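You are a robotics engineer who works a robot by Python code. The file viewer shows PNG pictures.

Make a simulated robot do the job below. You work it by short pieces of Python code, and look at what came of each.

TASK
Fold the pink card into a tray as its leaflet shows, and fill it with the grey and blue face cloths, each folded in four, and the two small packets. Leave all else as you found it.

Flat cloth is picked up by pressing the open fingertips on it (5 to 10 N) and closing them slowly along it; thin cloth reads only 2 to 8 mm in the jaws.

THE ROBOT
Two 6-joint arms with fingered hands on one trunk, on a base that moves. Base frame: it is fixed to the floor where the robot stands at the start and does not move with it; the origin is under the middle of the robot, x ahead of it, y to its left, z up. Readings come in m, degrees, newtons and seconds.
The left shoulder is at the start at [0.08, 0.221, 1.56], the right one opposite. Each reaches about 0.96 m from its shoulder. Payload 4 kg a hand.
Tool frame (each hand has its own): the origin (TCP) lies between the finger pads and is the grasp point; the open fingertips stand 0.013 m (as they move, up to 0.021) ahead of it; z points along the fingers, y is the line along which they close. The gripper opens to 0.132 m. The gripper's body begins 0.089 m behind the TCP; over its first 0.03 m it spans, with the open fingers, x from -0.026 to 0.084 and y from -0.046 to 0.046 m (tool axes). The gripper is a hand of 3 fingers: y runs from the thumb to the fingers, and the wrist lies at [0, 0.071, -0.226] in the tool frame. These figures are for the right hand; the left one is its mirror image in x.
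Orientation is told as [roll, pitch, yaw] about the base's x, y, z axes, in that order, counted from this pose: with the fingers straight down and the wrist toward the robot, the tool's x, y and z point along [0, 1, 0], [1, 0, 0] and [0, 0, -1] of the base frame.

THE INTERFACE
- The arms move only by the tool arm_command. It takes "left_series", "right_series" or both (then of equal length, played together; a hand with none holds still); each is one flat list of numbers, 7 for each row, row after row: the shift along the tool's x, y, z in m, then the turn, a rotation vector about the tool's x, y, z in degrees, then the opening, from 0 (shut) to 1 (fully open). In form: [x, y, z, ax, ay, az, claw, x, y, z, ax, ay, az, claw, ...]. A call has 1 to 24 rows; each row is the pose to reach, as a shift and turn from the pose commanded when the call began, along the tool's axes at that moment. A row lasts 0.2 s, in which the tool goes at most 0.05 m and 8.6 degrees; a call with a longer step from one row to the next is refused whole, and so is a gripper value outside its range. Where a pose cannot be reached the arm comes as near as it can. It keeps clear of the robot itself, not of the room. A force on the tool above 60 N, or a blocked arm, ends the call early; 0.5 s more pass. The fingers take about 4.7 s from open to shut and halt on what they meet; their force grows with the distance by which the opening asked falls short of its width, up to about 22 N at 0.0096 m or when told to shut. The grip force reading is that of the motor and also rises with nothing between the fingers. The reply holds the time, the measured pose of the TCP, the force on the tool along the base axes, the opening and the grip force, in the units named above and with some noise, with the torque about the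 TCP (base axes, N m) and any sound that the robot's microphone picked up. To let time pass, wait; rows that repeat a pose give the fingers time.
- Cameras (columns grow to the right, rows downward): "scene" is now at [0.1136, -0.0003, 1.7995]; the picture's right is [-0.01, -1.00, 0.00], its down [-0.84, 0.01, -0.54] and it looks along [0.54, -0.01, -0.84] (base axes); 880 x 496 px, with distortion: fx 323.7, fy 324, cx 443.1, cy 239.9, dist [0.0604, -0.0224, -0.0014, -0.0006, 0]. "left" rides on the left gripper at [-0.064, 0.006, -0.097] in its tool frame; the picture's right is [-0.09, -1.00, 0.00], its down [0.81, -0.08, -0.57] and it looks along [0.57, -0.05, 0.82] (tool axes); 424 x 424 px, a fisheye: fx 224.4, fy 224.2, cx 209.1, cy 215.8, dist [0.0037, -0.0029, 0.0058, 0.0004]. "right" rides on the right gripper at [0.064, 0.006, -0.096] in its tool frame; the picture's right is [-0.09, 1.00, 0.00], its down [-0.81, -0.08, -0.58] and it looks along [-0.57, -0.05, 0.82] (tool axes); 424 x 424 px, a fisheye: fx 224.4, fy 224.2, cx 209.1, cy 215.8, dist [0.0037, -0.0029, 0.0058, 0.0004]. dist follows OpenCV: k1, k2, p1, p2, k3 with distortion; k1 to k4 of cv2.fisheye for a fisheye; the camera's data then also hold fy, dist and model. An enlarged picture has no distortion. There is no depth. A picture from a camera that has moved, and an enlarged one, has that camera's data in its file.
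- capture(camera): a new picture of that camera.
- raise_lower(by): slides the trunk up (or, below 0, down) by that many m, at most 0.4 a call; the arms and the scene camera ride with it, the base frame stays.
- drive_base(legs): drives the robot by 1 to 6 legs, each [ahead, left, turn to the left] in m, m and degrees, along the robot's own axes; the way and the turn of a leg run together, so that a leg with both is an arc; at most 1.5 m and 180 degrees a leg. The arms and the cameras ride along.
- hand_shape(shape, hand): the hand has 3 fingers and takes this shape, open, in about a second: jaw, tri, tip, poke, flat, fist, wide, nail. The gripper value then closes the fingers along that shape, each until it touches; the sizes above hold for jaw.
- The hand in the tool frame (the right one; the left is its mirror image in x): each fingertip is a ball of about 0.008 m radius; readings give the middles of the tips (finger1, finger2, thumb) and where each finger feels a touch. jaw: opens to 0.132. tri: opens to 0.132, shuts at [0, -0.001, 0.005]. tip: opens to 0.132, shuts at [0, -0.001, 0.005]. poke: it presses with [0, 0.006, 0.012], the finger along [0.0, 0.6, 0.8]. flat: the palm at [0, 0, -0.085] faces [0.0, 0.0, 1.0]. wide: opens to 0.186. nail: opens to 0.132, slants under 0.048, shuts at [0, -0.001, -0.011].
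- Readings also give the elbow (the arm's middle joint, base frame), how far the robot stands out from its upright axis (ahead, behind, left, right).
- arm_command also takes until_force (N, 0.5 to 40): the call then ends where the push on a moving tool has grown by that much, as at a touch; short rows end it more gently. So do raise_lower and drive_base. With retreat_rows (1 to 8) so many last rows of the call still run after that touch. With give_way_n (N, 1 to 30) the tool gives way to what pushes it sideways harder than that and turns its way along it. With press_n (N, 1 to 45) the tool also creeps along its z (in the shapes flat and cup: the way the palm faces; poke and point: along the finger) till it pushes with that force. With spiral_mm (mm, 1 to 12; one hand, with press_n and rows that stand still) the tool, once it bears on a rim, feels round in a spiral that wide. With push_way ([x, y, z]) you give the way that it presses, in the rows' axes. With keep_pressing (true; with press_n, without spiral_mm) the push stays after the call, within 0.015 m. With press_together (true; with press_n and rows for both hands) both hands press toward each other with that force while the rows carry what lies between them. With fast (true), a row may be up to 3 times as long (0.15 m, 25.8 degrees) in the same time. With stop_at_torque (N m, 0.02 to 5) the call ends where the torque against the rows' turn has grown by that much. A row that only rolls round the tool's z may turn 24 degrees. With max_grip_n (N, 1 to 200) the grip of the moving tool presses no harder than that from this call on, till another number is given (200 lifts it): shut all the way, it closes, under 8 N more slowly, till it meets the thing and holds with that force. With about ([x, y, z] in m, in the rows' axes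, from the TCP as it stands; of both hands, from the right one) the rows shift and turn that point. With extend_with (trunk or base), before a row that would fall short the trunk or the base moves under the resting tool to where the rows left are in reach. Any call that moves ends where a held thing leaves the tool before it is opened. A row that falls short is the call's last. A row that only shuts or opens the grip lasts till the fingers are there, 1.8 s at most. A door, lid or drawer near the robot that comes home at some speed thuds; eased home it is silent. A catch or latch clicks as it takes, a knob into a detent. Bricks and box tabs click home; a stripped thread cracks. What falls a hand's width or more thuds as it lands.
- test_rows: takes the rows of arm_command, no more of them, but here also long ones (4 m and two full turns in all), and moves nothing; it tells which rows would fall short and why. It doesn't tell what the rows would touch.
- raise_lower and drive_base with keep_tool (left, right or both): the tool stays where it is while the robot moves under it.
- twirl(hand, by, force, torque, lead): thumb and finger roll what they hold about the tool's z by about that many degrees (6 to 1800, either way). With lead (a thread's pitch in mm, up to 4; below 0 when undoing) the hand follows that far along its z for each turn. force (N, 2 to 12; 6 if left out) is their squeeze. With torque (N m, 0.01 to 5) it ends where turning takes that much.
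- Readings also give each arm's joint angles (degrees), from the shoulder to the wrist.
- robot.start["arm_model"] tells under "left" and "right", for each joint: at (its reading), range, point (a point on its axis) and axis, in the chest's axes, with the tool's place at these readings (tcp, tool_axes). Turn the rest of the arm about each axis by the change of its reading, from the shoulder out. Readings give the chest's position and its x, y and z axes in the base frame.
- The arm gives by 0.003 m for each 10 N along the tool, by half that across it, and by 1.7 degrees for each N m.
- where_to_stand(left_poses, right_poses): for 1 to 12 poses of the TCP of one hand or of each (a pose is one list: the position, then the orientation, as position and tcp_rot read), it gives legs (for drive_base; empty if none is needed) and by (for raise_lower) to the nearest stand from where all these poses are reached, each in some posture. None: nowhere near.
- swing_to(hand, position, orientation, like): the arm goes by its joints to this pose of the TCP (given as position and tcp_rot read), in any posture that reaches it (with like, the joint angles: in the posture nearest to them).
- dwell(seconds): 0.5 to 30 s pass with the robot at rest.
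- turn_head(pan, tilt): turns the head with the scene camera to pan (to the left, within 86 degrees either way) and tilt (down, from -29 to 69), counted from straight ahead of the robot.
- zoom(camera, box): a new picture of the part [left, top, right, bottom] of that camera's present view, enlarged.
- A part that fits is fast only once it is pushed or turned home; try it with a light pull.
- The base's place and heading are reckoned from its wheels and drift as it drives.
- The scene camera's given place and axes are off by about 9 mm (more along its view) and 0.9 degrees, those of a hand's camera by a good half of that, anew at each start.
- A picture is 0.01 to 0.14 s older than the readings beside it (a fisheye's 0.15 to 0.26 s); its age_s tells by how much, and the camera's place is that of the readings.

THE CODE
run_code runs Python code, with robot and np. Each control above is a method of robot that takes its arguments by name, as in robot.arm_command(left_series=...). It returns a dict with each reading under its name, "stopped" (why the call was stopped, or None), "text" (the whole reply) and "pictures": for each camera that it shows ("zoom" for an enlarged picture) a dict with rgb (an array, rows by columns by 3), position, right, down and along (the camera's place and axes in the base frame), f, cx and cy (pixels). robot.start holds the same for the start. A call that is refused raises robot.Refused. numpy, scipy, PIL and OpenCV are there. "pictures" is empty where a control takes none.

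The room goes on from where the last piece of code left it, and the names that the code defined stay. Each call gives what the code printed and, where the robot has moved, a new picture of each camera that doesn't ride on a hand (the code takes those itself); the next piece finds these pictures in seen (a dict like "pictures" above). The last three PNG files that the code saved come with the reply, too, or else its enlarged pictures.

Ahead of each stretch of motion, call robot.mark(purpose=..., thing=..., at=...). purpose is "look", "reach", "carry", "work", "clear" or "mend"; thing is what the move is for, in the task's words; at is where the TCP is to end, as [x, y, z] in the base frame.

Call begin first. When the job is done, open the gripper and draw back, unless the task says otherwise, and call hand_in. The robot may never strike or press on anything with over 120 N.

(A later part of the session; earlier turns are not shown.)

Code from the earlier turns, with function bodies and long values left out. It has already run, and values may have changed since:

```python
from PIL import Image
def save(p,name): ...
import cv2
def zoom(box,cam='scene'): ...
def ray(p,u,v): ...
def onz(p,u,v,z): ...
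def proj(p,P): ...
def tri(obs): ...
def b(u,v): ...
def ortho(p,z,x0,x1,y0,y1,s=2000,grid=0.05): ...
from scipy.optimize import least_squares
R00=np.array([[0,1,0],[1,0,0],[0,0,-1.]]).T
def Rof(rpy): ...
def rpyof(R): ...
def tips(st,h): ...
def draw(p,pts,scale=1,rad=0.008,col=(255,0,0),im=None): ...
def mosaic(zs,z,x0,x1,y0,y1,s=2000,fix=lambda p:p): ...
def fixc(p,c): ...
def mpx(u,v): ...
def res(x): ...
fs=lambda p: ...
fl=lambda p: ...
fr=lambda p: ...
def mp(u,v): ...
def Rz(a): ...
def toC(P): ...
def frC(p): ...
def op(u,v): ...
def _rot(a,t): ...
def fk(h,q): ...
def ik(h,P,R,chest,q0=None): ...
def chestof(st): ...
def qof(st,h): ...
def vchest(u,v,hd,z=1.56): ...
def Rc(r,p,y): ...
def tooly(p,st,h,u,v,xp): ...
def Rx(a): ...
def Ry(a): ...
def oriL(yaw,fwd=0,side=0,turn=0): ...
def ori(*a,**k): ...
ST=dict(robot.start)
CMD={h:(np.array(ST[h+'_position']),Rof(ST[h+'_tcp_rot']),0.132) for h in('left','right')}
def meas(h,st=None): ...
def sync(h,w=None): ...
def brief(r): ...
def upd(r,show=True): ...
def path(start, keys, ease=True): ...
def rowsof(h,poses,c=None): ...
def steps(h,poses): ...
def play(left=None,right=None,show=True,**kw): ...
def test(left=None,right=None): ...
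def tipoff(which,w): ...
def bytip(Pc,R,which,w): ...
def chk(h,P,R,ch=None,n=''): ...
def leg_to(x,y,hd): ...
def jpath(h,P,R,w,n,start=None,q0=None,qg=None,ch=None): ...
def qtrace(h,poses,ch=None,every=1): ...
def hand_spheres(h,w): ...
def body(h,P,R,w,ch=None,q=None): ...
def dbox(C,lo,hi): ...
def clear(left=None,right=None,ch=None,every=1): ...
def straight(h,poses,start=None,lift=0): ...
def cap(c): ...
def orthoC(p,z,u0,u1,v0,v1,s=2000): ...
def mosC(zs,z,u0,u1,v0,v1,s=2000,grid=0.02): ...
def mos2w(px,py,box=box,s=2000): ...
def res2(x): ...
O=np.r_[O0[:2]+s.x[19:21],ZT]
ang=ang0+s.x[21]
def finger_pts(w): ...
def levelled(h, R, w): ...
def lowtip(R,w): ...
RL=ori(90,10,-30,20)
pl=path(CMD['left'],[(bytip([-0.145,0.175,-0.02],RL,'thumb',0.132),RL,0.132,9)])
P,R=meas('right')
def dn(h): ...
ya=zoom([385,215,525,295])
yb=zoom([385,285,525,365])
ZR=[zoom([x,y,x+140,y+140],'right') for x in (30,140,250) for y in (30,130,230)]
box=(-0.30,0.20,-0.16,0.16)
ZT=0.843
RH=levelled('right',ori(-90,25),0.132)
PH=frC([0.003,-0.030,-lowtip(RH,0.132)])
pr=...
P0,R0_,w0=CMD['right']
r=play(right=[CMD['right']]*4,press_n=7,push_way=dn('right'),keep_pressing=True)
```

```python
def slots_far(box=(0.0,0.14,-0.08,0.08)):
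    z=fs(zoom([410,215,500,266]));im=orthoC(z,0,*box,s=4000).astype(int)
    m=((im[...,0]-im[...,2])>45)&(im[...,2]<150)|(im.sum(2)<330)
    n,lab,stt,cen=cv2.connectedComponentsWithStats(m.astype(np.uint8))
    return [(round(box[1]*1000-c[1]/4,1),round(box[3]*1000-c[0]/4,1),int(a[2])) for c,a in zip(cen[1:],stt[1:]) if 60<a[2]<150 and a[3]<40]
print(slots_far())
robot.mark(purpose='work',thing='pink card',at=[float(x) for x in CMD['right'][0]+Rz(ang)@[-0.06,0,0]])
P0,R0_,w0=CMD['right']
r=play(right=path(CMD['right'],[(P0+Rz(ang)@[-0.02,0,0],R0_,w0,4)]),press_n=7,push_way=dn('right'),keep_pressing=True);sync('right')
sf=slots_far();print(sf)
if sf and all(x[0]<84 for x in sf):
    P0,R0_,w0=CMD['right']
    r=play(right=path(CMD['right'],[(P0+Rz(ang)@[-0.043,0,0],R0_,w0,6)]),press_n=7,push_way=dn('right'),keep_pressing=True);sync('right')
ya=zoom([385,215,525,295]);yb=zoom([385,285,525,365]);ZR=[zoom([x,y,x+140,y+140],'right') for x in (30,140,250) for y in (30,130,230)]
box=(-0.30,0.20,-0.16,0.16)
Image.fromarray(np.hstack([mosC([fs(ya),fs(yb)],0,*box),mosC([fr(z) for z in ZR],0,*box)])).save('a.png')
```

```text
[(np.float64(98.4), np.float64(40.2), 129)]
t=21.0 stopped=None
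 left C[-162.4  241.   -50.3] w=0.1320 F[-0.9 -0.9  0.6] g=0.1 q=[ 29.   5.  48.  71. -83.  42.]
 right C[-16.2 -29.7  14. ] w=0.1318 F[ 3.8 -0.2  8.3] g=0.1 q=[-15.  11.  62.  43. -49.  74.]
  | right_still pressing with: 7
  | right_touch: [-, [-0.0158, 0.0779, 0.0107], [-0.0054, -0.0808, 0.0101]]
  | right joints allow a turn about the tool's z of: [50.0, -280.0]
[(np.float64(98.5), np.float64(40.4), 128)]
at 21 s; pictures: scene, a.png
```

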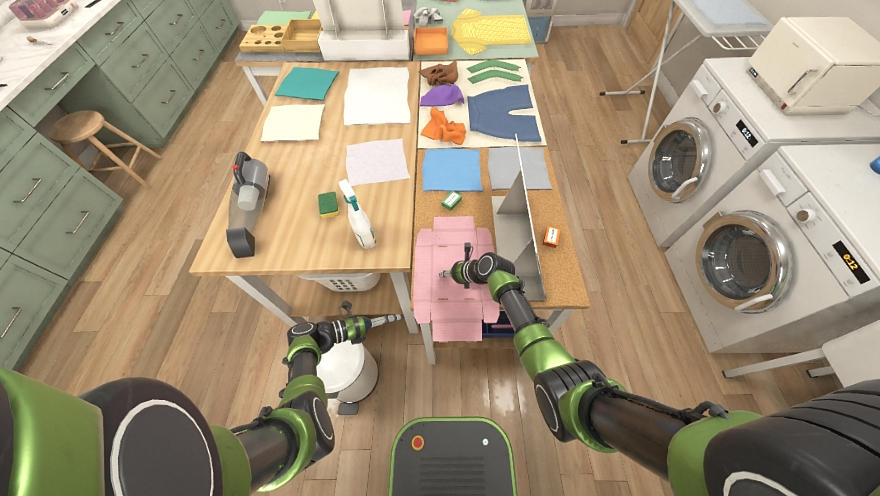

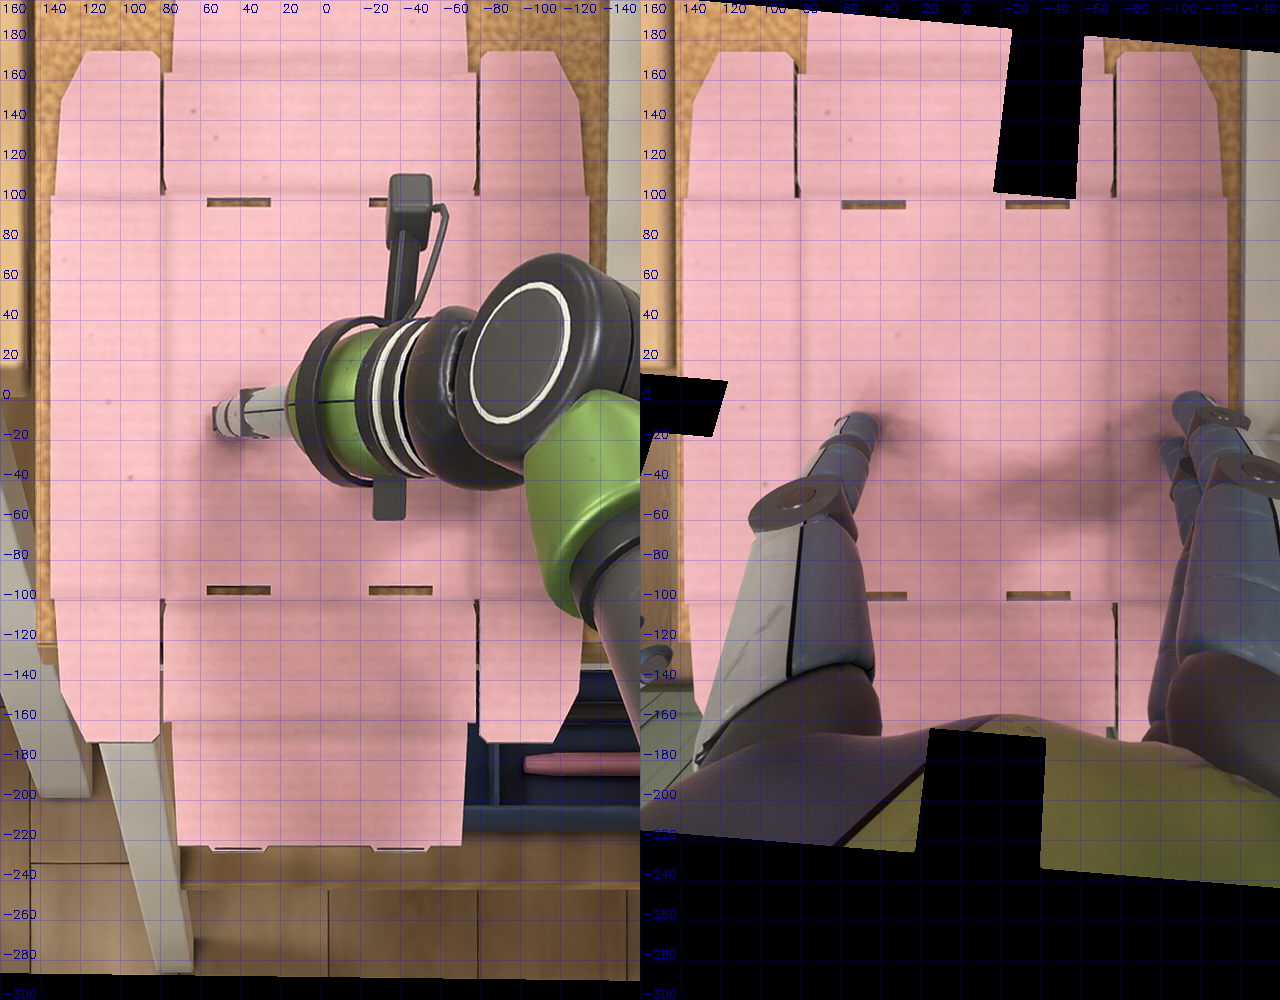

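```python
CV=0.001;CU=0.0
def oriW(sg,side,fwd): return Rz(ang)@Rx(-sg*side)@Ry(-fwd)@Rz(sg*90)@R00   # sg=+1 left wall; side>0: wrist leans outward
MID=np.array([0,-0.0005,0.0045])
def wallpose(sg,al,side,w,r=0.032,u=-0.146,fwd=25,off=0):
    R=oriW(sg,side,fwd);a=np.radians(al)
    c=np.array([CU+u,CV+sg*(0.079+r*np.cos(a)+off*np.sin(a)),-0.0015+r*np.sin(a)-off*np.cos(a)])
    return frC(c)-R@MID,R,w
def sideof(al): return np.interp(al,[0,105,125],[57,-8,-20])
for al in(0,30,60,90,105): chk('left',*wallpose(1,al,sideof(al),0)[:2],n=str(al))
pre=wallpose(1,0,57,0.036,r=0.082,u=-0.158)
pl=path(CMD['left'],[(*pre,18),(*wallpose(1,0,57,0.022),4)])
clear(pl,None,every=2);test(pl,None)
arc=[wallpose(1,al,sideof(al),0.0) for al in np.linspace(0,105,15)[1:]]
clear(arc,None,every=2)
def showtips(h,pose):
    P,R,w=pose;print([(toC(P+R@tipoff(k,w))*1000).round() for k in('thumb','f+','f-')])
for p in pl[::3]: showtips('left',p)
```

```text
0 left q [ 17.  18.  12.  97. -96.  17.] err 4.7 wrist [-246.  324.   59.] elbow [-380.  284.  373.]
30 left q [ 11.  -4.  63.  87. -79.  41.] err 0.0 wrist [-243.  293.  134.] elbow [-513.  243.  341.]
60 left q [ -1. -10.  82.  70. -63.  56.] err 0.0 wrist [-243.  234.  198.] elbow [-556.  241.  341.]
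90 left q [-17. -11.  89.  43. -52.  78.] err 0.0 wrist [-243.  156.  237.] elbow [-558.  249.  342.]
105 left q [-24.  -9.  89.  28. -50.  91.] err 0.0 wrist [-243.  113.  246.] elbow [-545.  248.  341.]
i | L leaf table spray ikerr q5 | R leaf table spray ikerr q5 | hands
[[   0  346   38  185    0  -83   42    2  214    0  -49  172]
 [   2  351   44  190    0  -87   42    2  214    0  -49  175]
 [   4  354   48  193    0  -90   42    2  214    0  -49  178]
 [   6  355   50  195    0  -92   42    2  214    0  -49  178]
 [   8  353   51  197    0  -94   42    2  214    0  -49  177]
 [  10  350   51  197    0  -96   42    2  214    0  -49  174]
 [  12  344   48  197    0  -98   42    2  214    0  -49  170]
 [  14  337   44  196    0  -99   42    2  214    0  -49  164]
 [  16  328   38  194    4 -100   42    2  214    0  -49  157]
 [  18  312   28  190    6  -99   42    2  214    0  -49  144]
 [  20  285    8  184    5  -96   42    2  214    0  -49  124]
 [  21  277    6  183    5  -96   42    2  214    0  -49  118]]
left [0.016 1.706]
left hand would fall short: row 17, 18, 19, 20, 21, 22 (row 17: the arm is stretched; short by 0.006 m and 2.0 degrees; the last pose is in reach with the trunk moved by -0.1 m; with extend_with the robot looks for a place from which the rows are in reach)
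left fingertips at the last pose, as now bent (base frame): [[0.605, 0.571, 0.782], [0.582, 0.567, 0.776], [0.576, 0.491, 0.905]]
i | L leaf table spray ikerr q5 | R leaf table spray ikerr q5 | hands
[[  0 282   6 184   0 -91  42   2 214   0 -49 122]
 [  2 279  10 187   0 -83  42   2 214   0 -49 117]
 [  4 274  16 192   0 -74  42   2 214   0 -49 108]
 [  6 265  23 201   0 -66  42   2 214   0 -49  96]
 [  8 255  28 213   0 -59  42   2 214   0 -49  87]
 [ 10 245  31 229   0 -53  42   2 214   0 -49  80]
 [ 12 234  33 247   0 -51  42   2 214   0 -49  59]
 [ 13 227  32 251   0 -50  42   2 214   0 -49  48]]
[array([-147.,  176.,  -13.]), array([-188.,  294.,  -90.]), array([-166.,  302.,  -86.])]
[array([-154.,  181.,    2.]), array([-187.,  280.,  -76.]), array([-165.,  288.,  -71.])]
[array([-159.,  181.,   13.]), array([-185.,  261.,  -62.]), array([-163.,  269.,  -58.])]
[array([-161.,  177.,   21.]), array([-182.,  239.,  -50.]), array([-160.,  247.,  -45.])]
[array([-161.,  168.,   24.]), array([-177.,  214.,  -39.]), array([-155.,  222.,  -34.])]
[array([-160.,  156.,   23.]), array([-172.,  188.,  -31.]), array([-150.,  196.,  -25.])]
[array([-155.,  136.,   19.]), array([-166.,  158.,  -25.]), array([-144.,  166.,  -19.])]
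[array([-146.,  102.,   15.]), array([-157.,  118.,  -21.]), array([-135.,  126.,  -15.])]
at 21 s; pictures: scene
```

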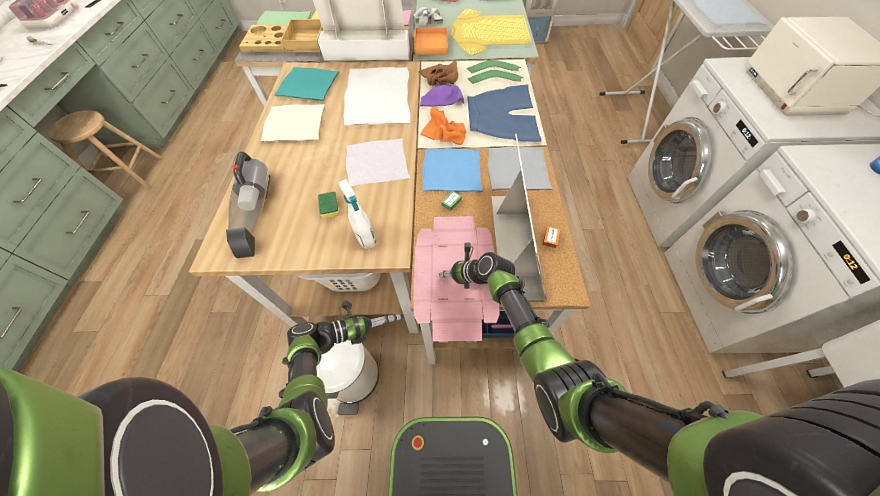

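```python
def sideof(al): return np.interp(al,[0,105,125],[60,-6,-18])
tgt=wallpose(1,0,60,0.022)
robot.mark(purpose='reach',thing='pink card, left long wall',at=[float(x) for x in tgt[0]])
r=upd(robot.raise_lower(by=-0.05,keep_tool='both'));sync('left');sync('right')
r=play(right=[CMD['right']]*3,press_n=12,push_way=dn('right'),keep_pressing=True);sync('right')
pre=wallpose(1,0,60,0.036,r=0.082,u=-0.158)
pl=path(CMD['left'],[(*pre,18),(*tgt,4)])
t=robot.test_rows(left_series=rowsof('left',pl))['text'];print(t)
if t.startswith('every'):
    r=play(pl)
def look(box=(380,250,520,345),hands=('left',),name='a.png'):
    z=zoom(list(box));save(z,name);out=[z]
    ims=[]
    for h in hands:
        p=cap(h);out.append(p);ims.append(cv2.resize(p['rgb'],None,fx=2,fy=2,interpolation=cv2.INTER_CUBIC))
    if ims: Image.fromarray(np.hstack(ims)).save('h.png')
    return out
o=look((350,270,490,350))
```

```text
t=22.6 stopped=None
 left C[-162.7  240.8  -49.9] w=0.1320 F[-0.6 -0.4  0.4] g=0.0 q=[ 29.  -2.  66.  70. -87.  53.]
 right C[-17.2 -30.3  14.2] w=0.1320 F[3.6 0.3 6. ] g=0.0 q=[-15.   8.  75.  38. -57.  81.]
  | right_still pressing with: 7
  | right_touch: [-, [-0.0152, 0.0764, 0.0123], [-0.0038, -0.0792, 0.0112]]
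t=23.3 stopped=None
 left C[-162.9  241.   -49.9] w=0.1320 F[-0.6 -0.6  0.3] g=0.1 q=[ 29.  -2.  66.  70. -87.  53.]
 right C[-17.1 -29.7  13.7] w=0.1310 F[ 2.1 -0.2 11.4] g=0.0 q=[-15.   8.  75.  38. -57.  81.]
  | left_mean force: [-0.75, -0.35, 0.36]
  | right_mean force: [2.3, -0.9, 9.75]
  | right_still pressing with: 12
  | right_touch: [-, [-0.0153, 0.0798, 0.0114], [-0.0045, -0.0817, 0.0099]]
  | right joints allow a turn about the tool's z of: [50.0, -280.0]
every row is in reach
left fingertips at the last pose, as now bent (base frame): [[0.605, 0.567, 0.779], [0.582, 0.563, 0.774], [0.578, 0.493, 0.906]]
t=28.9 stopped=None
 left C[-147.9  116.3    0.1] w=0.0225 F[-1.6 -0.8  1.8] g=0.1 q=[ 17.   4.  45. 100. -97.  36.]
 right C[-17.2 -29.9  13.9] w=0.1320 F[ 1.  -1.  12.1] g=0.0 q=[-15.   8.  75.  38. -57.  81.]
  | right_still pressing with: 12
  | right_touch: [-, [-0.0157, 0.08, 0.0116], [-0.0052, -0.0806, 0.0099]]
  | left joints allow a turn about the tool's z of: [230.0, -100.0]
at 29 s; pictures: scene, a.png, h.png
```

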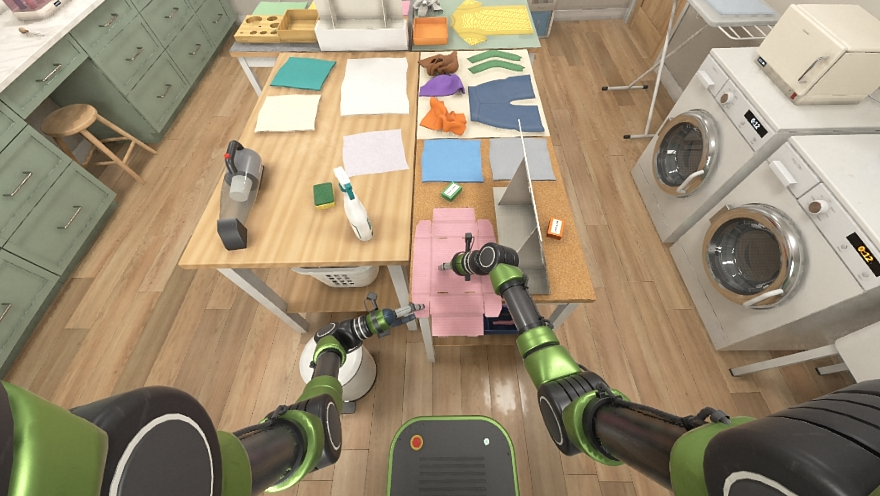

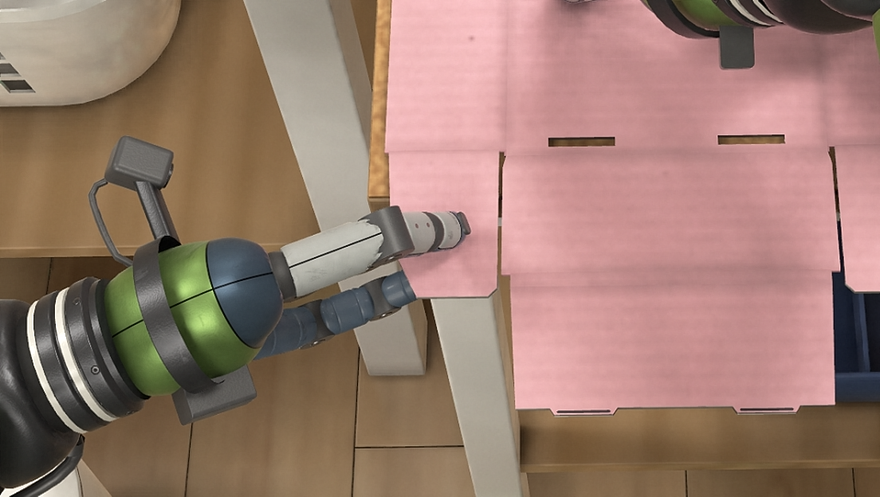

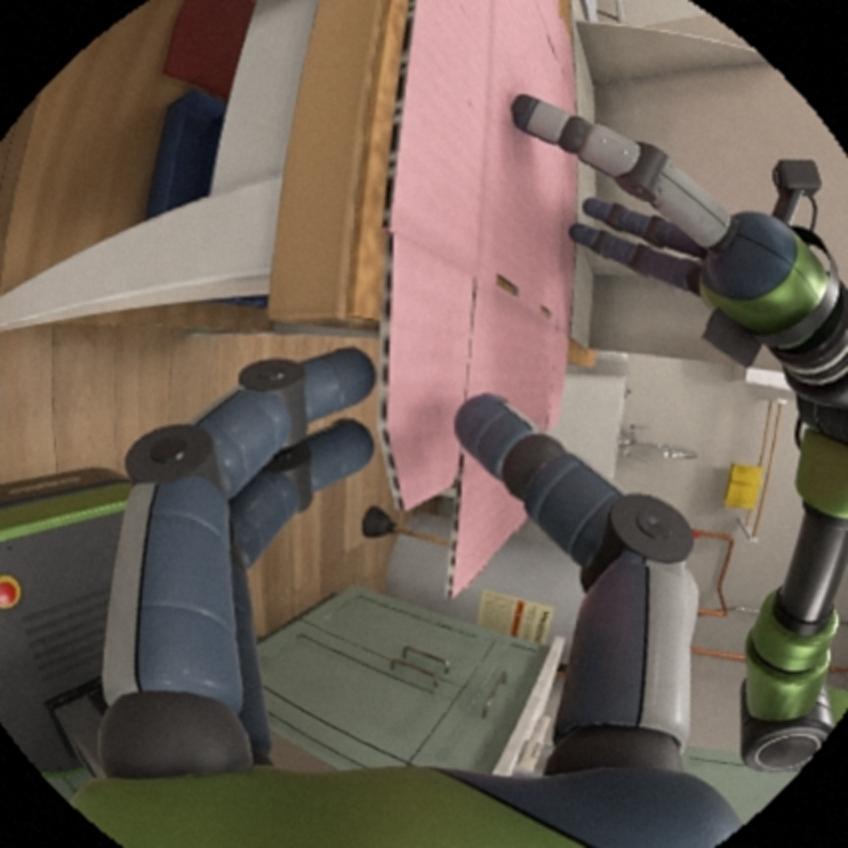

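```python
robot.mark(purpose='work',thing='pink card, left long wall',at=[float(x) for x in wallpose(1,105,-6,0)[0]])
r=play([wallpose(1,0,60,0.0)],max_grip_n=10)
r=play([wallpose(1,al,sideof(al),0.0) for al in (3,9,16,23,30,37,45)])
print(r['left_torque'],r['left_fingertips'])
o=look((370,200,530,345))
```

```text
t=30.6 stopped=None
 left C[-147.8  115.8    0. ] w=0.0030 F[-1.2 -2.7  2.7] g=10.0 q=[ 17.   4.  45. 101. -97.  36.]
 right C[-17.  -29.8  13.6] w=0.1300 F[ 1.4 -0.4 11.2] g=0.1 q=[-15.   8.  75.  38. -57.  82.]
  | left_mean force: [-1.63, -0.72, 2.02]
  | left_touch: [[-0.0129, 0.0053, 0.0032], [0.0102, 0.0001, 0.0008], [0.0013, -0.0043, 0.0064]]
  | right_mean force: [1.26, -0.72, 11.89]
  | right_still pressing with: 12
  | right_touch: [-, [-0.0158, 0.0785, 0.0111], [-0.0053, -0.082, 0.0091]]
  | left joints allow a turn about the tool's z of: [230.0, -100.0]
t=32.5 stopped=None
 left C[-148.5  106.5   23.1] w=0.0013 F[-1.7  3.1 -2.1] g=9.6 q=[  7. -11.  85.  79. -74.  55.]
 right C[-17.4 -29.9  13.9] w=0.1320 F[ 0.6 -2.  12.2] g=0.2 q=[-14.   8.  75.  39. -57.  81.]
  | left_touch: [[-0.0135, 0.0103, 0.0053], [0.0083, 0.0004, 0.0009], [0.003, -0.0037, 0.0066]]
  | right_still pressing with: 12
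  | right_touch: [-, [-0.0152, 0.0801, 0.0111], [-0.0057, -0.0813, 0.0103]]
  | left joints allow a turn about the tool's z of: [260.0, -80.0]
[0.02, 0.01, 0.38] [[-0.0119, 0.014, 0.007], [0.0123, 0.0057, 0.0042], [-0.0001, -0.0077, 0.0017]]
at 32 s; pictures: scene, a.png, h.png
```

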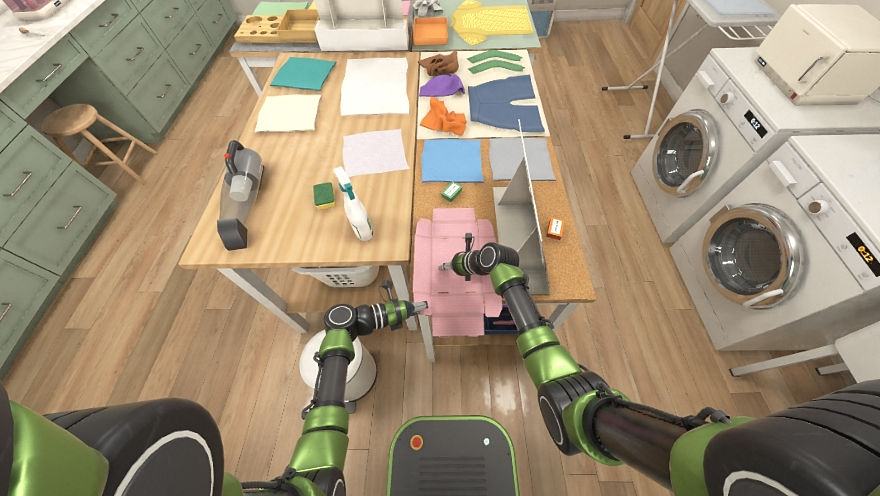

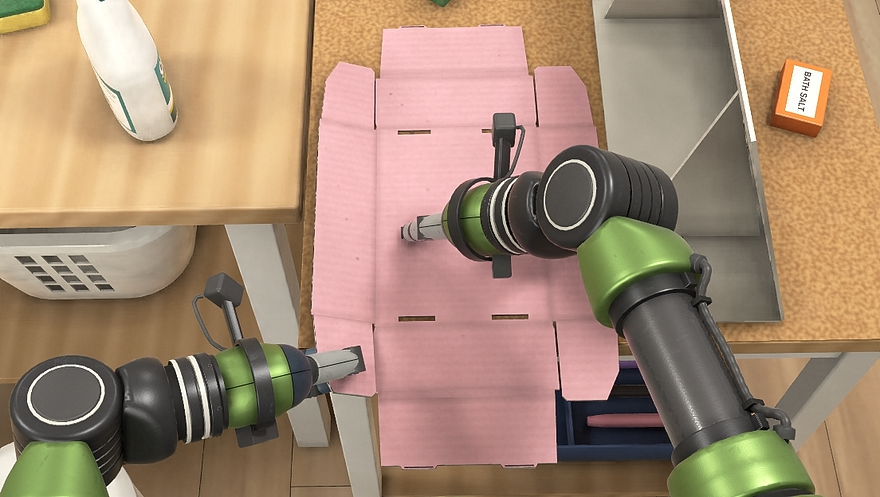

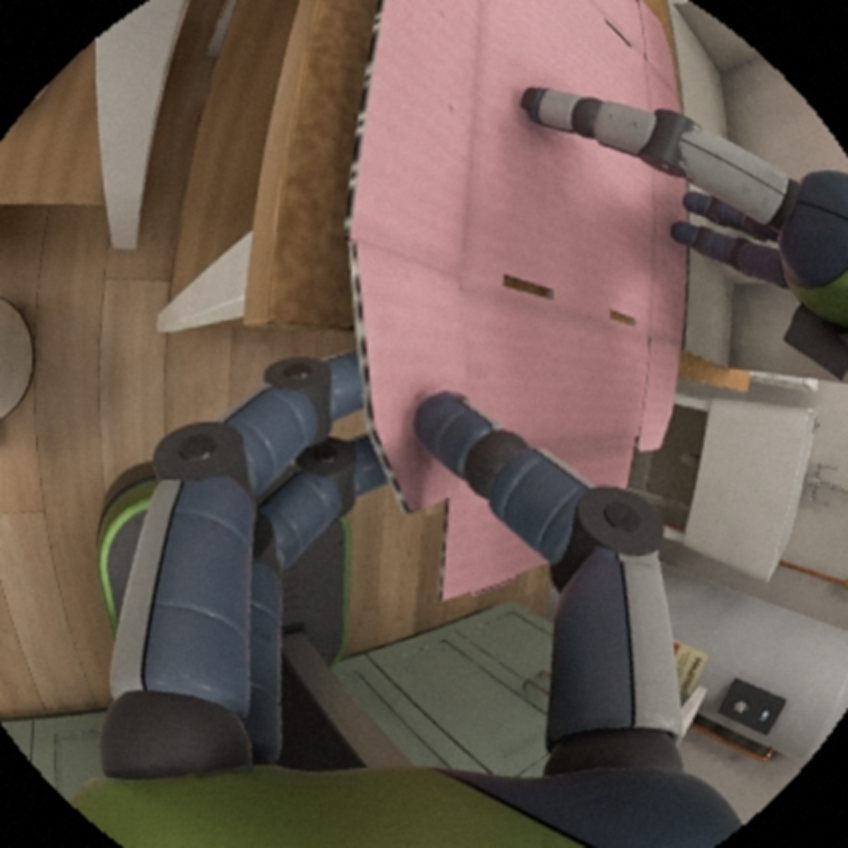

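```python
CARD=dict(u=0.,v=0.001,yaw=0.,wL=0,wR=0,eNL=0,eNR=0,eFL=0,eFR=0,oN=0,sN=0,iN=0,oF=0,sF=0,iF=0)
HB,HL,HW,HE,SW,HI=0.079,0.1015,0.0555,0.0555,0.008,0.058
def cardpolys(c):
    P={}
    P['base']=np.array([[HL,HB,0],[HL,-HB,0],[-HL,-HB,0],[-HL,HB,0]])
    for sg,n in((1,'L'),(-1,'R')):
        a=np.radians(c['w'+n]);d=np.array([0,sg*np.cos(a),np.sin(a)]);nr=np.array([0,-sg*np.sin(a),np.cos(a)]);h0=np.array([0,sg*HB,0]);U=np.array([1.,0,0])
        P['w'+n]=np.array([h0+U*.1,h0+U*.1+d*HW,h0-U*.1+d*HW,h0-U*.1])
        for su,m in((1,'F'),(-1,'N')):
            e=np.radians(c['e'+m+n]);t=su*U*np.cos(e)+nr*np.sin(e);o=h0+su*U*.1
            P['e'+m+n]=np.array([o+t*x+d*y for x,y in((0,.001),(0,.0535),(.049,.050),(.072,.038),(.072,.007),(.067,.001))])
    for su,m in((1,'F'),(-1,'N')):
        o=np.array([su*HL,0,0]);a=0;V=np.array([0,1.,0])
        for k,L,w0,w1 in(('o',HE,.078,.078),('s',SW,.078,.075),('i',HI,.074,.071)):
            a+=np.radians(c[k+m]);d=np.array([su*np.cos(a),0,np.sin(a)])
            P[k+m]=np.array([o+V*w0,o+d*L+V*w1,o+d*L-V*w1,o-V*w0]);o=o+d*L
    return {k:O+(np.array([c['u'],c['v'],c.get('z',0)])+p@Rz(c['yaw']).T)@Rz(ang).T for k,p in P.items()}
def overlay(p,c=None,scale=1,keys=None):
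    im=np.ascontiguousarray(cv2.resize(p['rgb'],None,fx=scale,fy=scale,interpolation=cv2.INTER_CUBIC))
    for k,poly in cardpolys(c or CARD).items():
        if keys and k not in keys: continue
        pts=np.vstack([np.linspace(a,b_,12) for a,b_ in zip(poly,np.roll(poly,-1,0))])
        ok=(pts-p['position'])@p['along']>0.01
        uv=(proj(p,pts)+.5)*scale-.5
        for i in range(len(uv)-1):
            if ok[i] and ok[i+1] and np.abs(uv[i:i+2]).max()<5000: cv2.line(im,tuple(np.round(uv[i]).astype(int)),tuple(np.round(uv[i+1]).astype(int)),(0,90,255),1,cv2.LINE_AA)
    return im
def fit(obs,free,c=None):
    c=dict(c or CARD)
    def f(x):
        c.update({k:(v/1000 if k in'uvz' else v) for k,v in zip(free,x)});P=cardpolys(c)
        return np.concatenate([(proj(p,P[k][i])[0]-[u,v])*np.linalg.norm(P[k][i]-p['position'])/p['f']*1000 for p,k,i,u,v in obs])
    s_=least_squares(f,[c[k]*(1000 if k in'uvz' else 1) for k in free]);print(dict(zip(free,s_.x.round(1))),f(s_.x).round(1));return c
zs_,hl=fs(o[0]),fl(o[1])
CARD=fit([(zs_,'wL',2,311,315),(zs_,'wL',1,319,118),(hl,'wL',2,355/2,241/2),(hl,'eNL',3,410/2,510/2),(zs_,'eNL',4,368,396)],['wL','eNL'],dict(CARD,wL=30,eNL=15))
Image.fromarray(np.hstack([overlay(zs_)[:,200:700],cv2.resize(overlay(hl,scale=2),(497,497))])).save('a.png')
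```

```text
{'wL': np.float64(26.8), 'eNL': np.float64(11.2)} [-0.3 -1.9  0.7 -0.5 -1.8 -2.7 -0.1  0.2  0.4  0.2]
at 32 s; pictures: a.png
```

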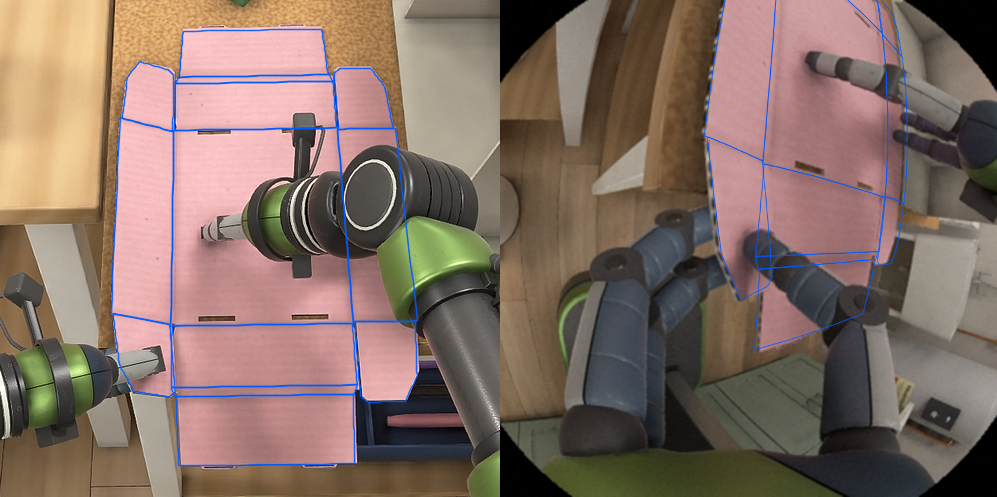

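```python
def sideof(al): return np.interp(al,[0,45,90,125],[60,31.7,0,-14])
arc=[wallpose(1,al,sideof(al),0.0) for al in (50,57,64,71,78,85,90)]
r=play(arc,max_grip_n=20)
print(r['left_torque'],r['left_fingertips'])
o=look((370,200,530,345))
```

```text
t=34.3 stopped=None
 left C[-147.9   82.6   36.3] w=0.0025 F[-2.1  5.6  2.3] g=19.9 q=[-18. -13. 100.  38. -57.  86.]
 right C[-17.4 -30.3  13.7] w=0.1310 F[ 1.  -2.1 11.7] g=0.1 q=[-14.   8.  75.  38. -57.  81.]
  | left_touch: [[-0.0135, 0.0068, 0.0036], [0.0103, 0.0003, 0.0022], [0.0024, -0.0025, 0.0047]]
  | right_still pressing with: 12
  | right_touch: [-, [-0.0163, 0.0797, 0.0112], [-0.0056, -0.0825, 0.0102]]
  | left joints allow a turn about the tool's z of: [290.0, -40.0]
[-0.15, 0.02, 0.16] [[-0.0127, 0.0112, 0.0046], [0.0117, 0.0055, 0.0043], [0.0004, -0.0063, 0.003]]
at 34 s; pictures: scene, a.png, h.png
```

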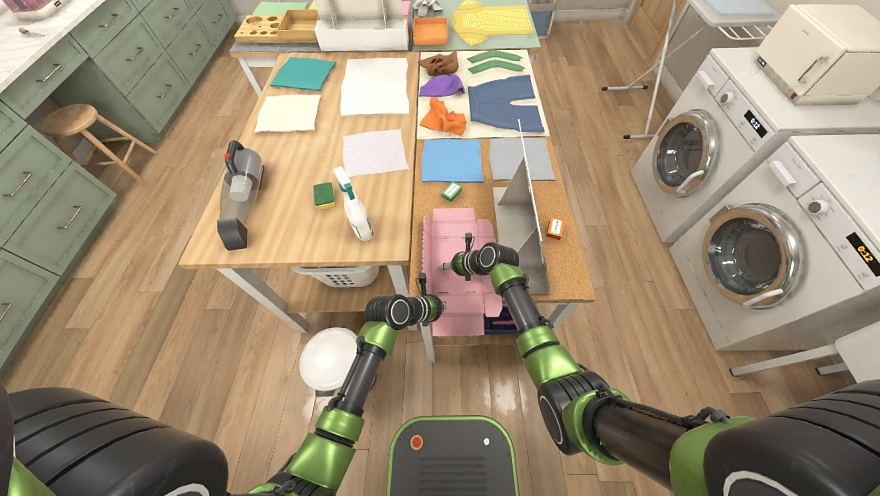

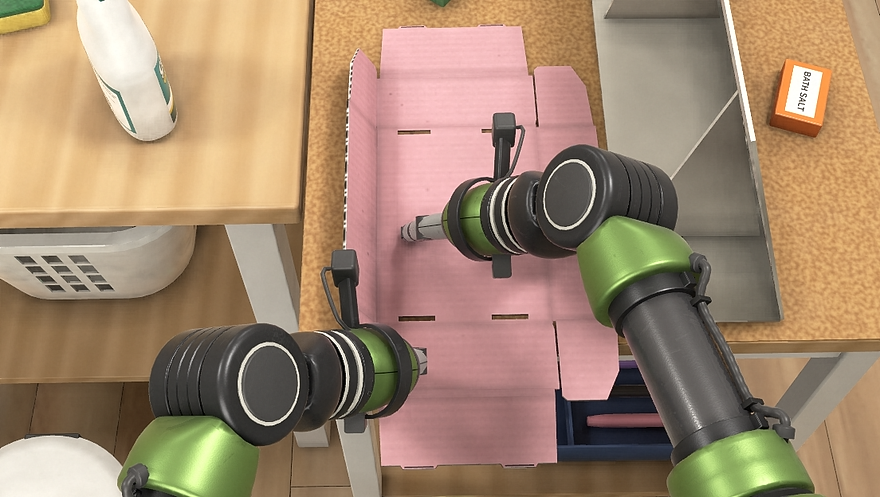

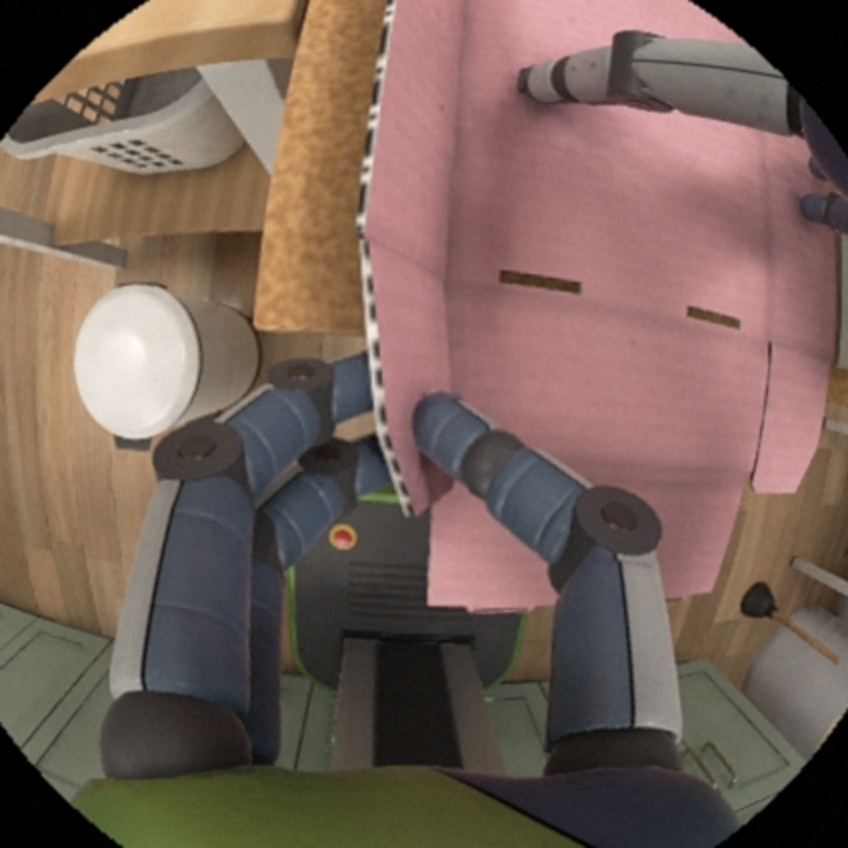

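```python
zs_,hl=fs(o[0]),fl(o[1])
CARD=fit([(zs_,'wL',1,349,105),(hl,'wL',2,366/2,235/2),(hl,'eNL',3,413/2,512/2)],['wL','eNL'],dict(CARD,wL=70,eNL=15))
Image.fromarray(np.hstack([overlay(zs_)[:,200:700],cv2.resize(overlay(hl,scale=2),(497,497))])).save('a.png')
def sideof(al): return np.interp(al,[0,45,90,135],[60,31.7,0,-14])
arc=[wallpose(1,al,sideof(al),0.0) for al in (96,104,112,120,128,135)]
clear(arc)
```

```text
{'wL': np.float64(70.2), 'eNL': np.float64(11.7)} [ 1.1 -4.2 -2.  -1.  -0.  -0.7]
i | L leaf table spray ikerr q5 | R leaf table spray ikerr q5 | hands
[[  0 235  33 244   0 -58  42   2 215   0 -56  62]
 [  1 230  32 250   0 -57  42   2 215   0 -56  55]
 [  2 225  31 253   0 -57  42   2 215   0 -56  47]
 [  3 220  29 256   0 -57  42   2 215   0 -56  40]
 [  4 215  27 259   0 -57  42   2 215   0 -56  33]
 [  5 211  25 262   0 -58  42   2 215   0 -56  28]]
at 34 s; pictures: a.png
```

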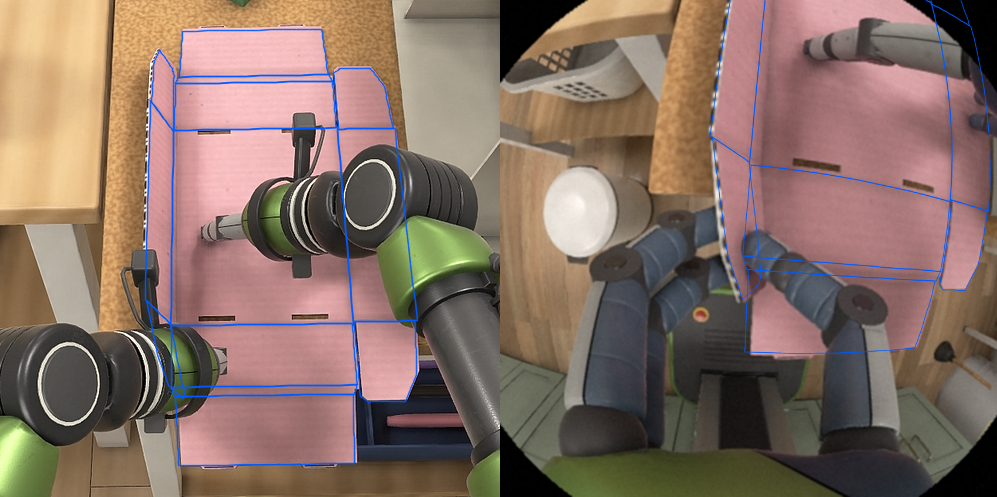

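```python
arc=[wallpose(1,al,sideof(al),0.0) for al in (96,104,112,120,126,130)]
r=play(arc)
print(r['left_torque'],r['left_fingertips'])
o1=look((370,200,530,345))
r=play([wallpose(1,al,sideof(al),0.0) for al in (124,116,109,104)])
print(r['left_torque'],r['left_fingertips'])
o=look((370,200,530,345))
Image.fromarray(np.hstack([o1[0]['rgb'][:,250:690],o[0]['rgb'][:,250:690]])).resize((1760,994),Image.LANCZOS).save('a.png')
Image.fromarray(np.hstack([o1[1]['rgb'],o[1]['rgb']])).resize((1696,848),Image.LANCZOS).save('h.png')
```

```text
t=36.1 stopped=None
 left C[-147.    59.3   33. ] w=0.0035 F[-1.8  4.7 12.1] g=20.3 q=[-29.  -9.  98.  17. -57. 103.]
 right C[-17.5 -29.8  14. ] w=0.1310 F[ 2.7 -1.1 11.8] g=0.1 q=[-15.   8.  74.  38. -57.  81.]
  | left_touch: [[-0.0133, 0.0047, 0.0038], [0.0102, -0.0011, 0.0042], [0.0004, -0.0022, 0.0024]]
  | right_still pressing with: 12
  | right_touch: [-, [-0.016, 0.0787, 0.0109], [-0.0052, -0.0823, 0.0103]]
  | left joints allow a turn about the tool's z of: [120.0, -40.0]
[-0.07, -0.09, 0.08] [[-0.0116, 0.0089, 0.0036], [0.0123, 0.0048, 0.0027], [0.0, -0.0085, 0.003]]
t=37.6 stopped=None
 left C[-148.    72.5   35.8] w=0.0032 F[-1.2  1.6  3.2] g=19.9 q=[-22. -12. 100.  30. -57.  92.]
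 right C[-17.5 -30.3  14. ] w=0.1320 F[ 1.9 -1.5 11.9] g=0.1 q=[-14.   8.  75.  38. -57.  81.]
  | left_touch: [[-0.0121, 0.0036, 0.0031], [0.0112, 0.0006, 0.0026], [0.0008, -0.0031, 0.0028]]
  | right_still pressing with: 12
  | right_touch: [-, [-0.0167, 0.0794, 0.0115], [-0.0054, -0.0813, 0.0099]]
  | left joints allow a turn about the tool's z of: [290.0, -40.0]
[-0.05, -0.18, 0.11] [[-0.0116, 0.0089, 0.0036], [0.0123, 0.0048, 0.0027], [0.0, -0.0085, 0.003]]
at 38 s; pictures: scene, a.png, h.png
```

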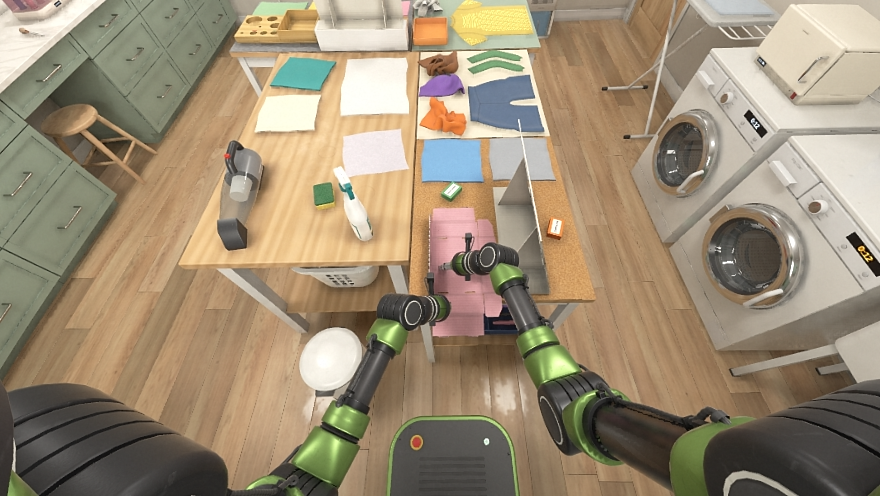

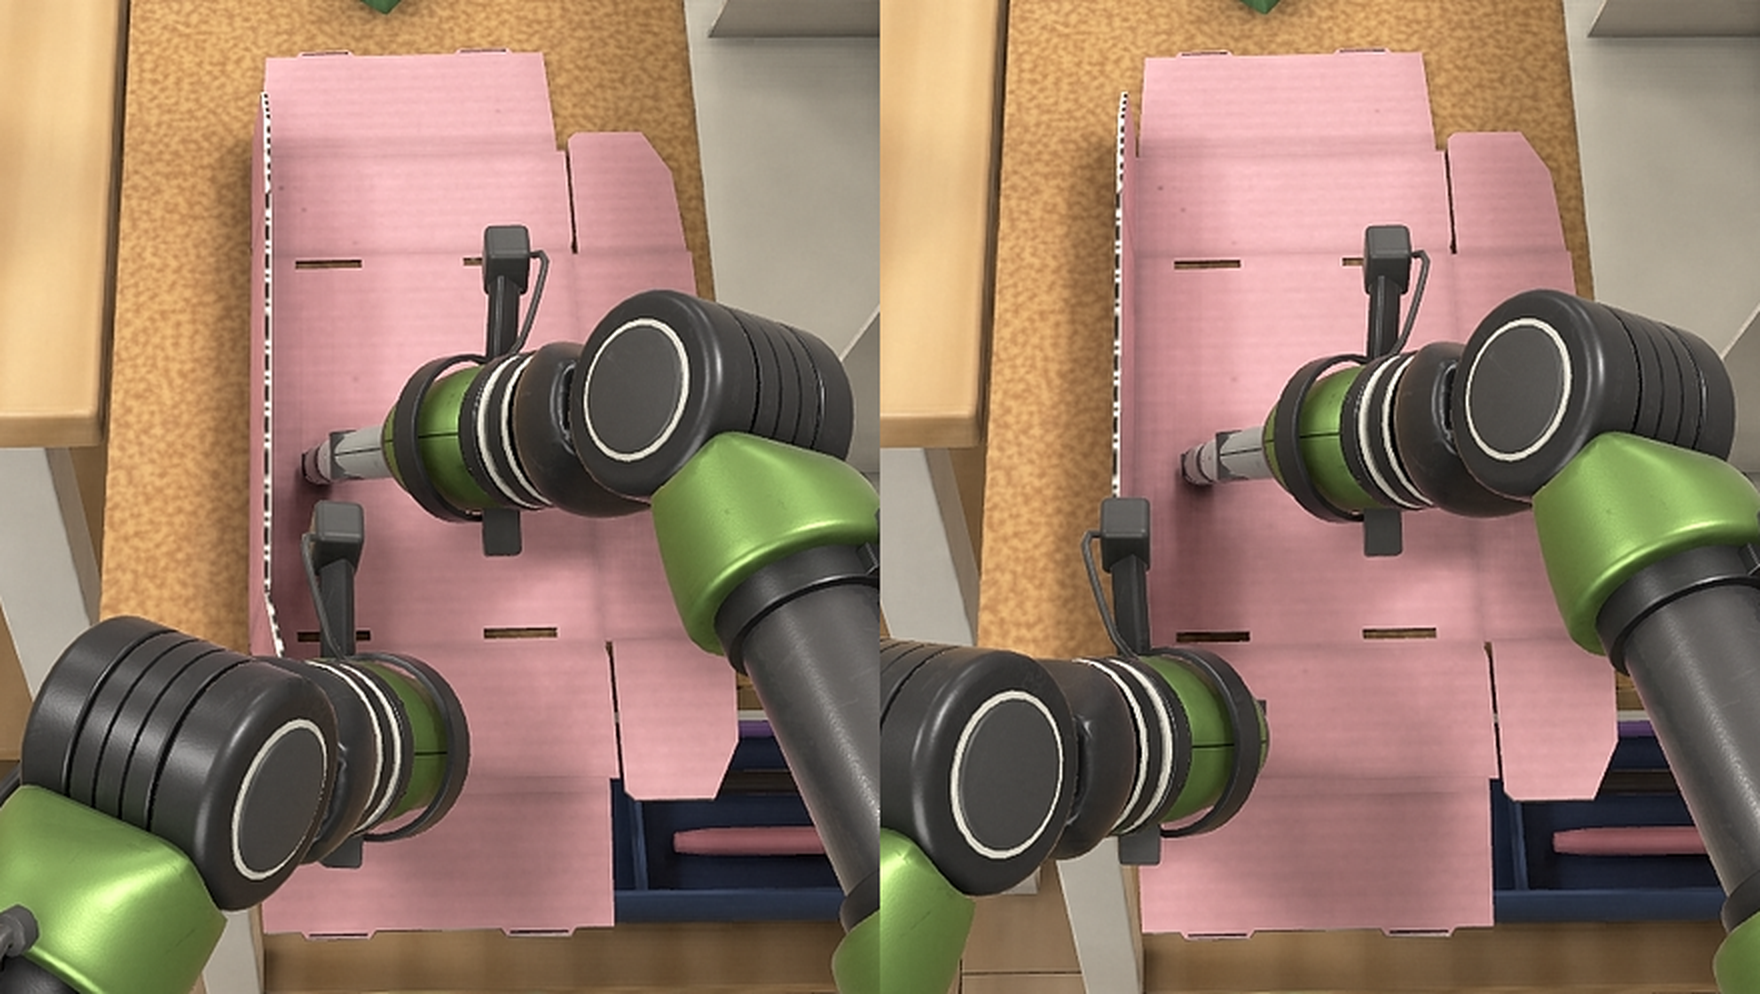

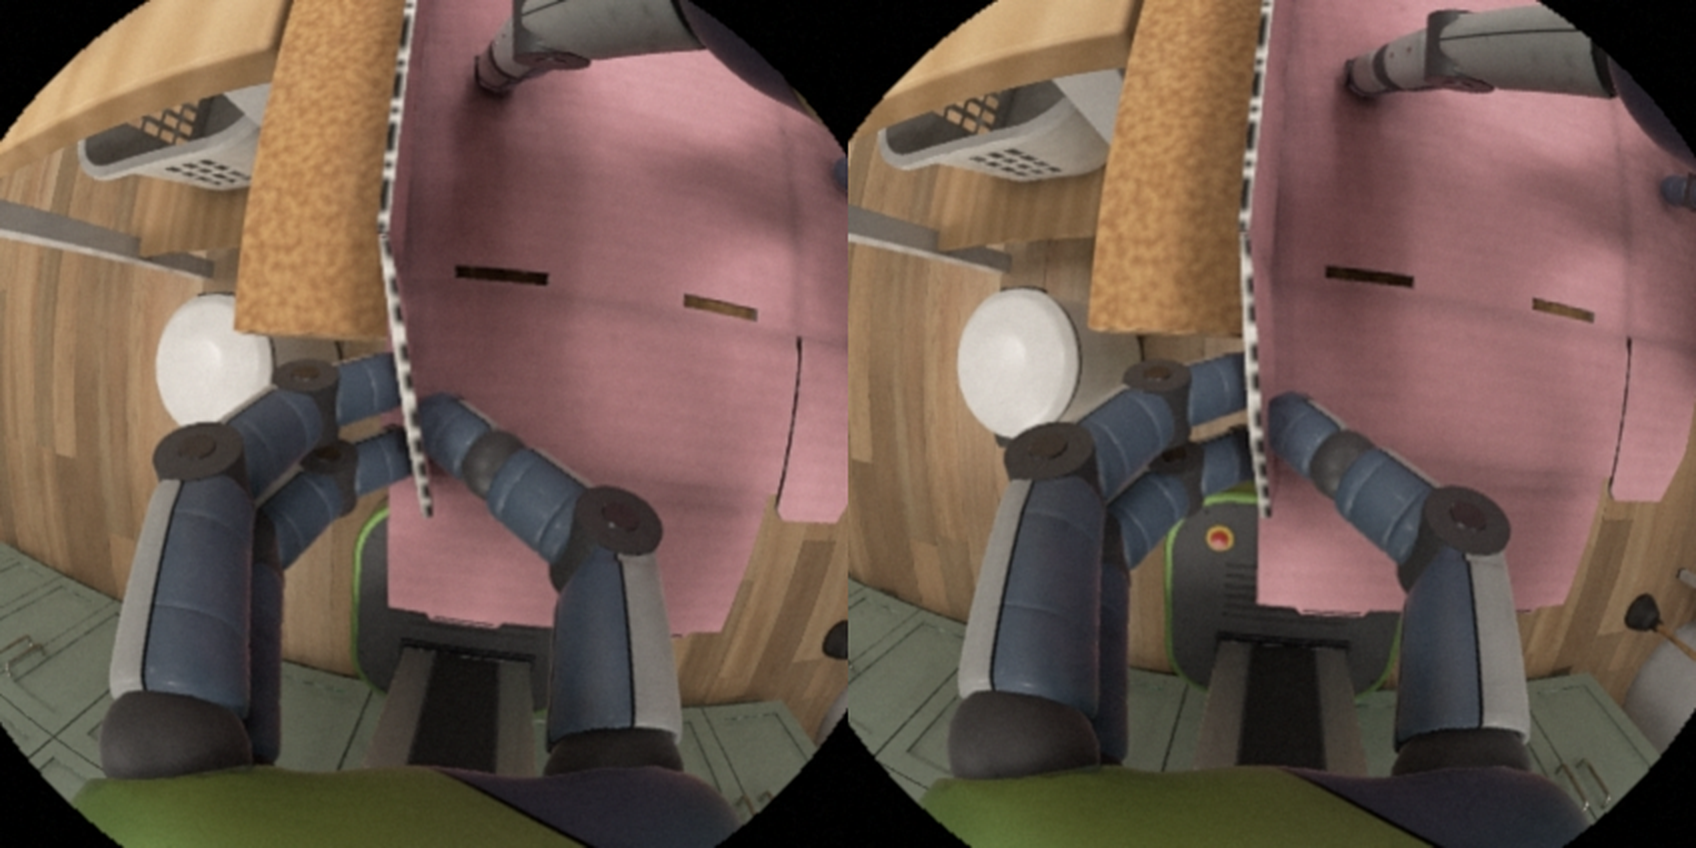

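```python
c1=fit([(fs(o1[0]),'wL',1,250+268/2,197/2),(fs(o1[0]),'wL',2,250+269/2,592/2),(fl(o1[1]),'wL',2,385/2,235/2),(fl(o1[1]),'eNL',3,428/2,515/2)],['wL','eNL'],dict(CARD,wL=100))
c2=fit([(fs(o[0]),'wL',1,250+(1120-880)/2,195/2),(fl(o[1]),'wL',2,(1246-848)/2,235/2),(fl(o[1]),'eNL',3,(1265-848)/2,515/2)],['wL','eNL'],dict(CARD,wL=90))
print(toC(tips(ST,'left'))*1000)
```

```text
{'wL': np.float64(104.6), 'eNL': np.float64(15.4)} [ 1.6  0.3 -0.2  0.8 -1.3 -0.4 -0.5 -2.5]
{'wL': np.float64(91.5), 'eNL': np.float64(9.1)} [ 1.4  0.6 -1.2 -1.1 -0.1 -1.6]
[[-136.01730082   81.28867988   38.12896621]
 [-158.01057073   77.78783315   28.49205015]
 [-146.69318259   64.20989585   32.47028397]]
at 38 s; pictures: none, as the robot has not moved
```

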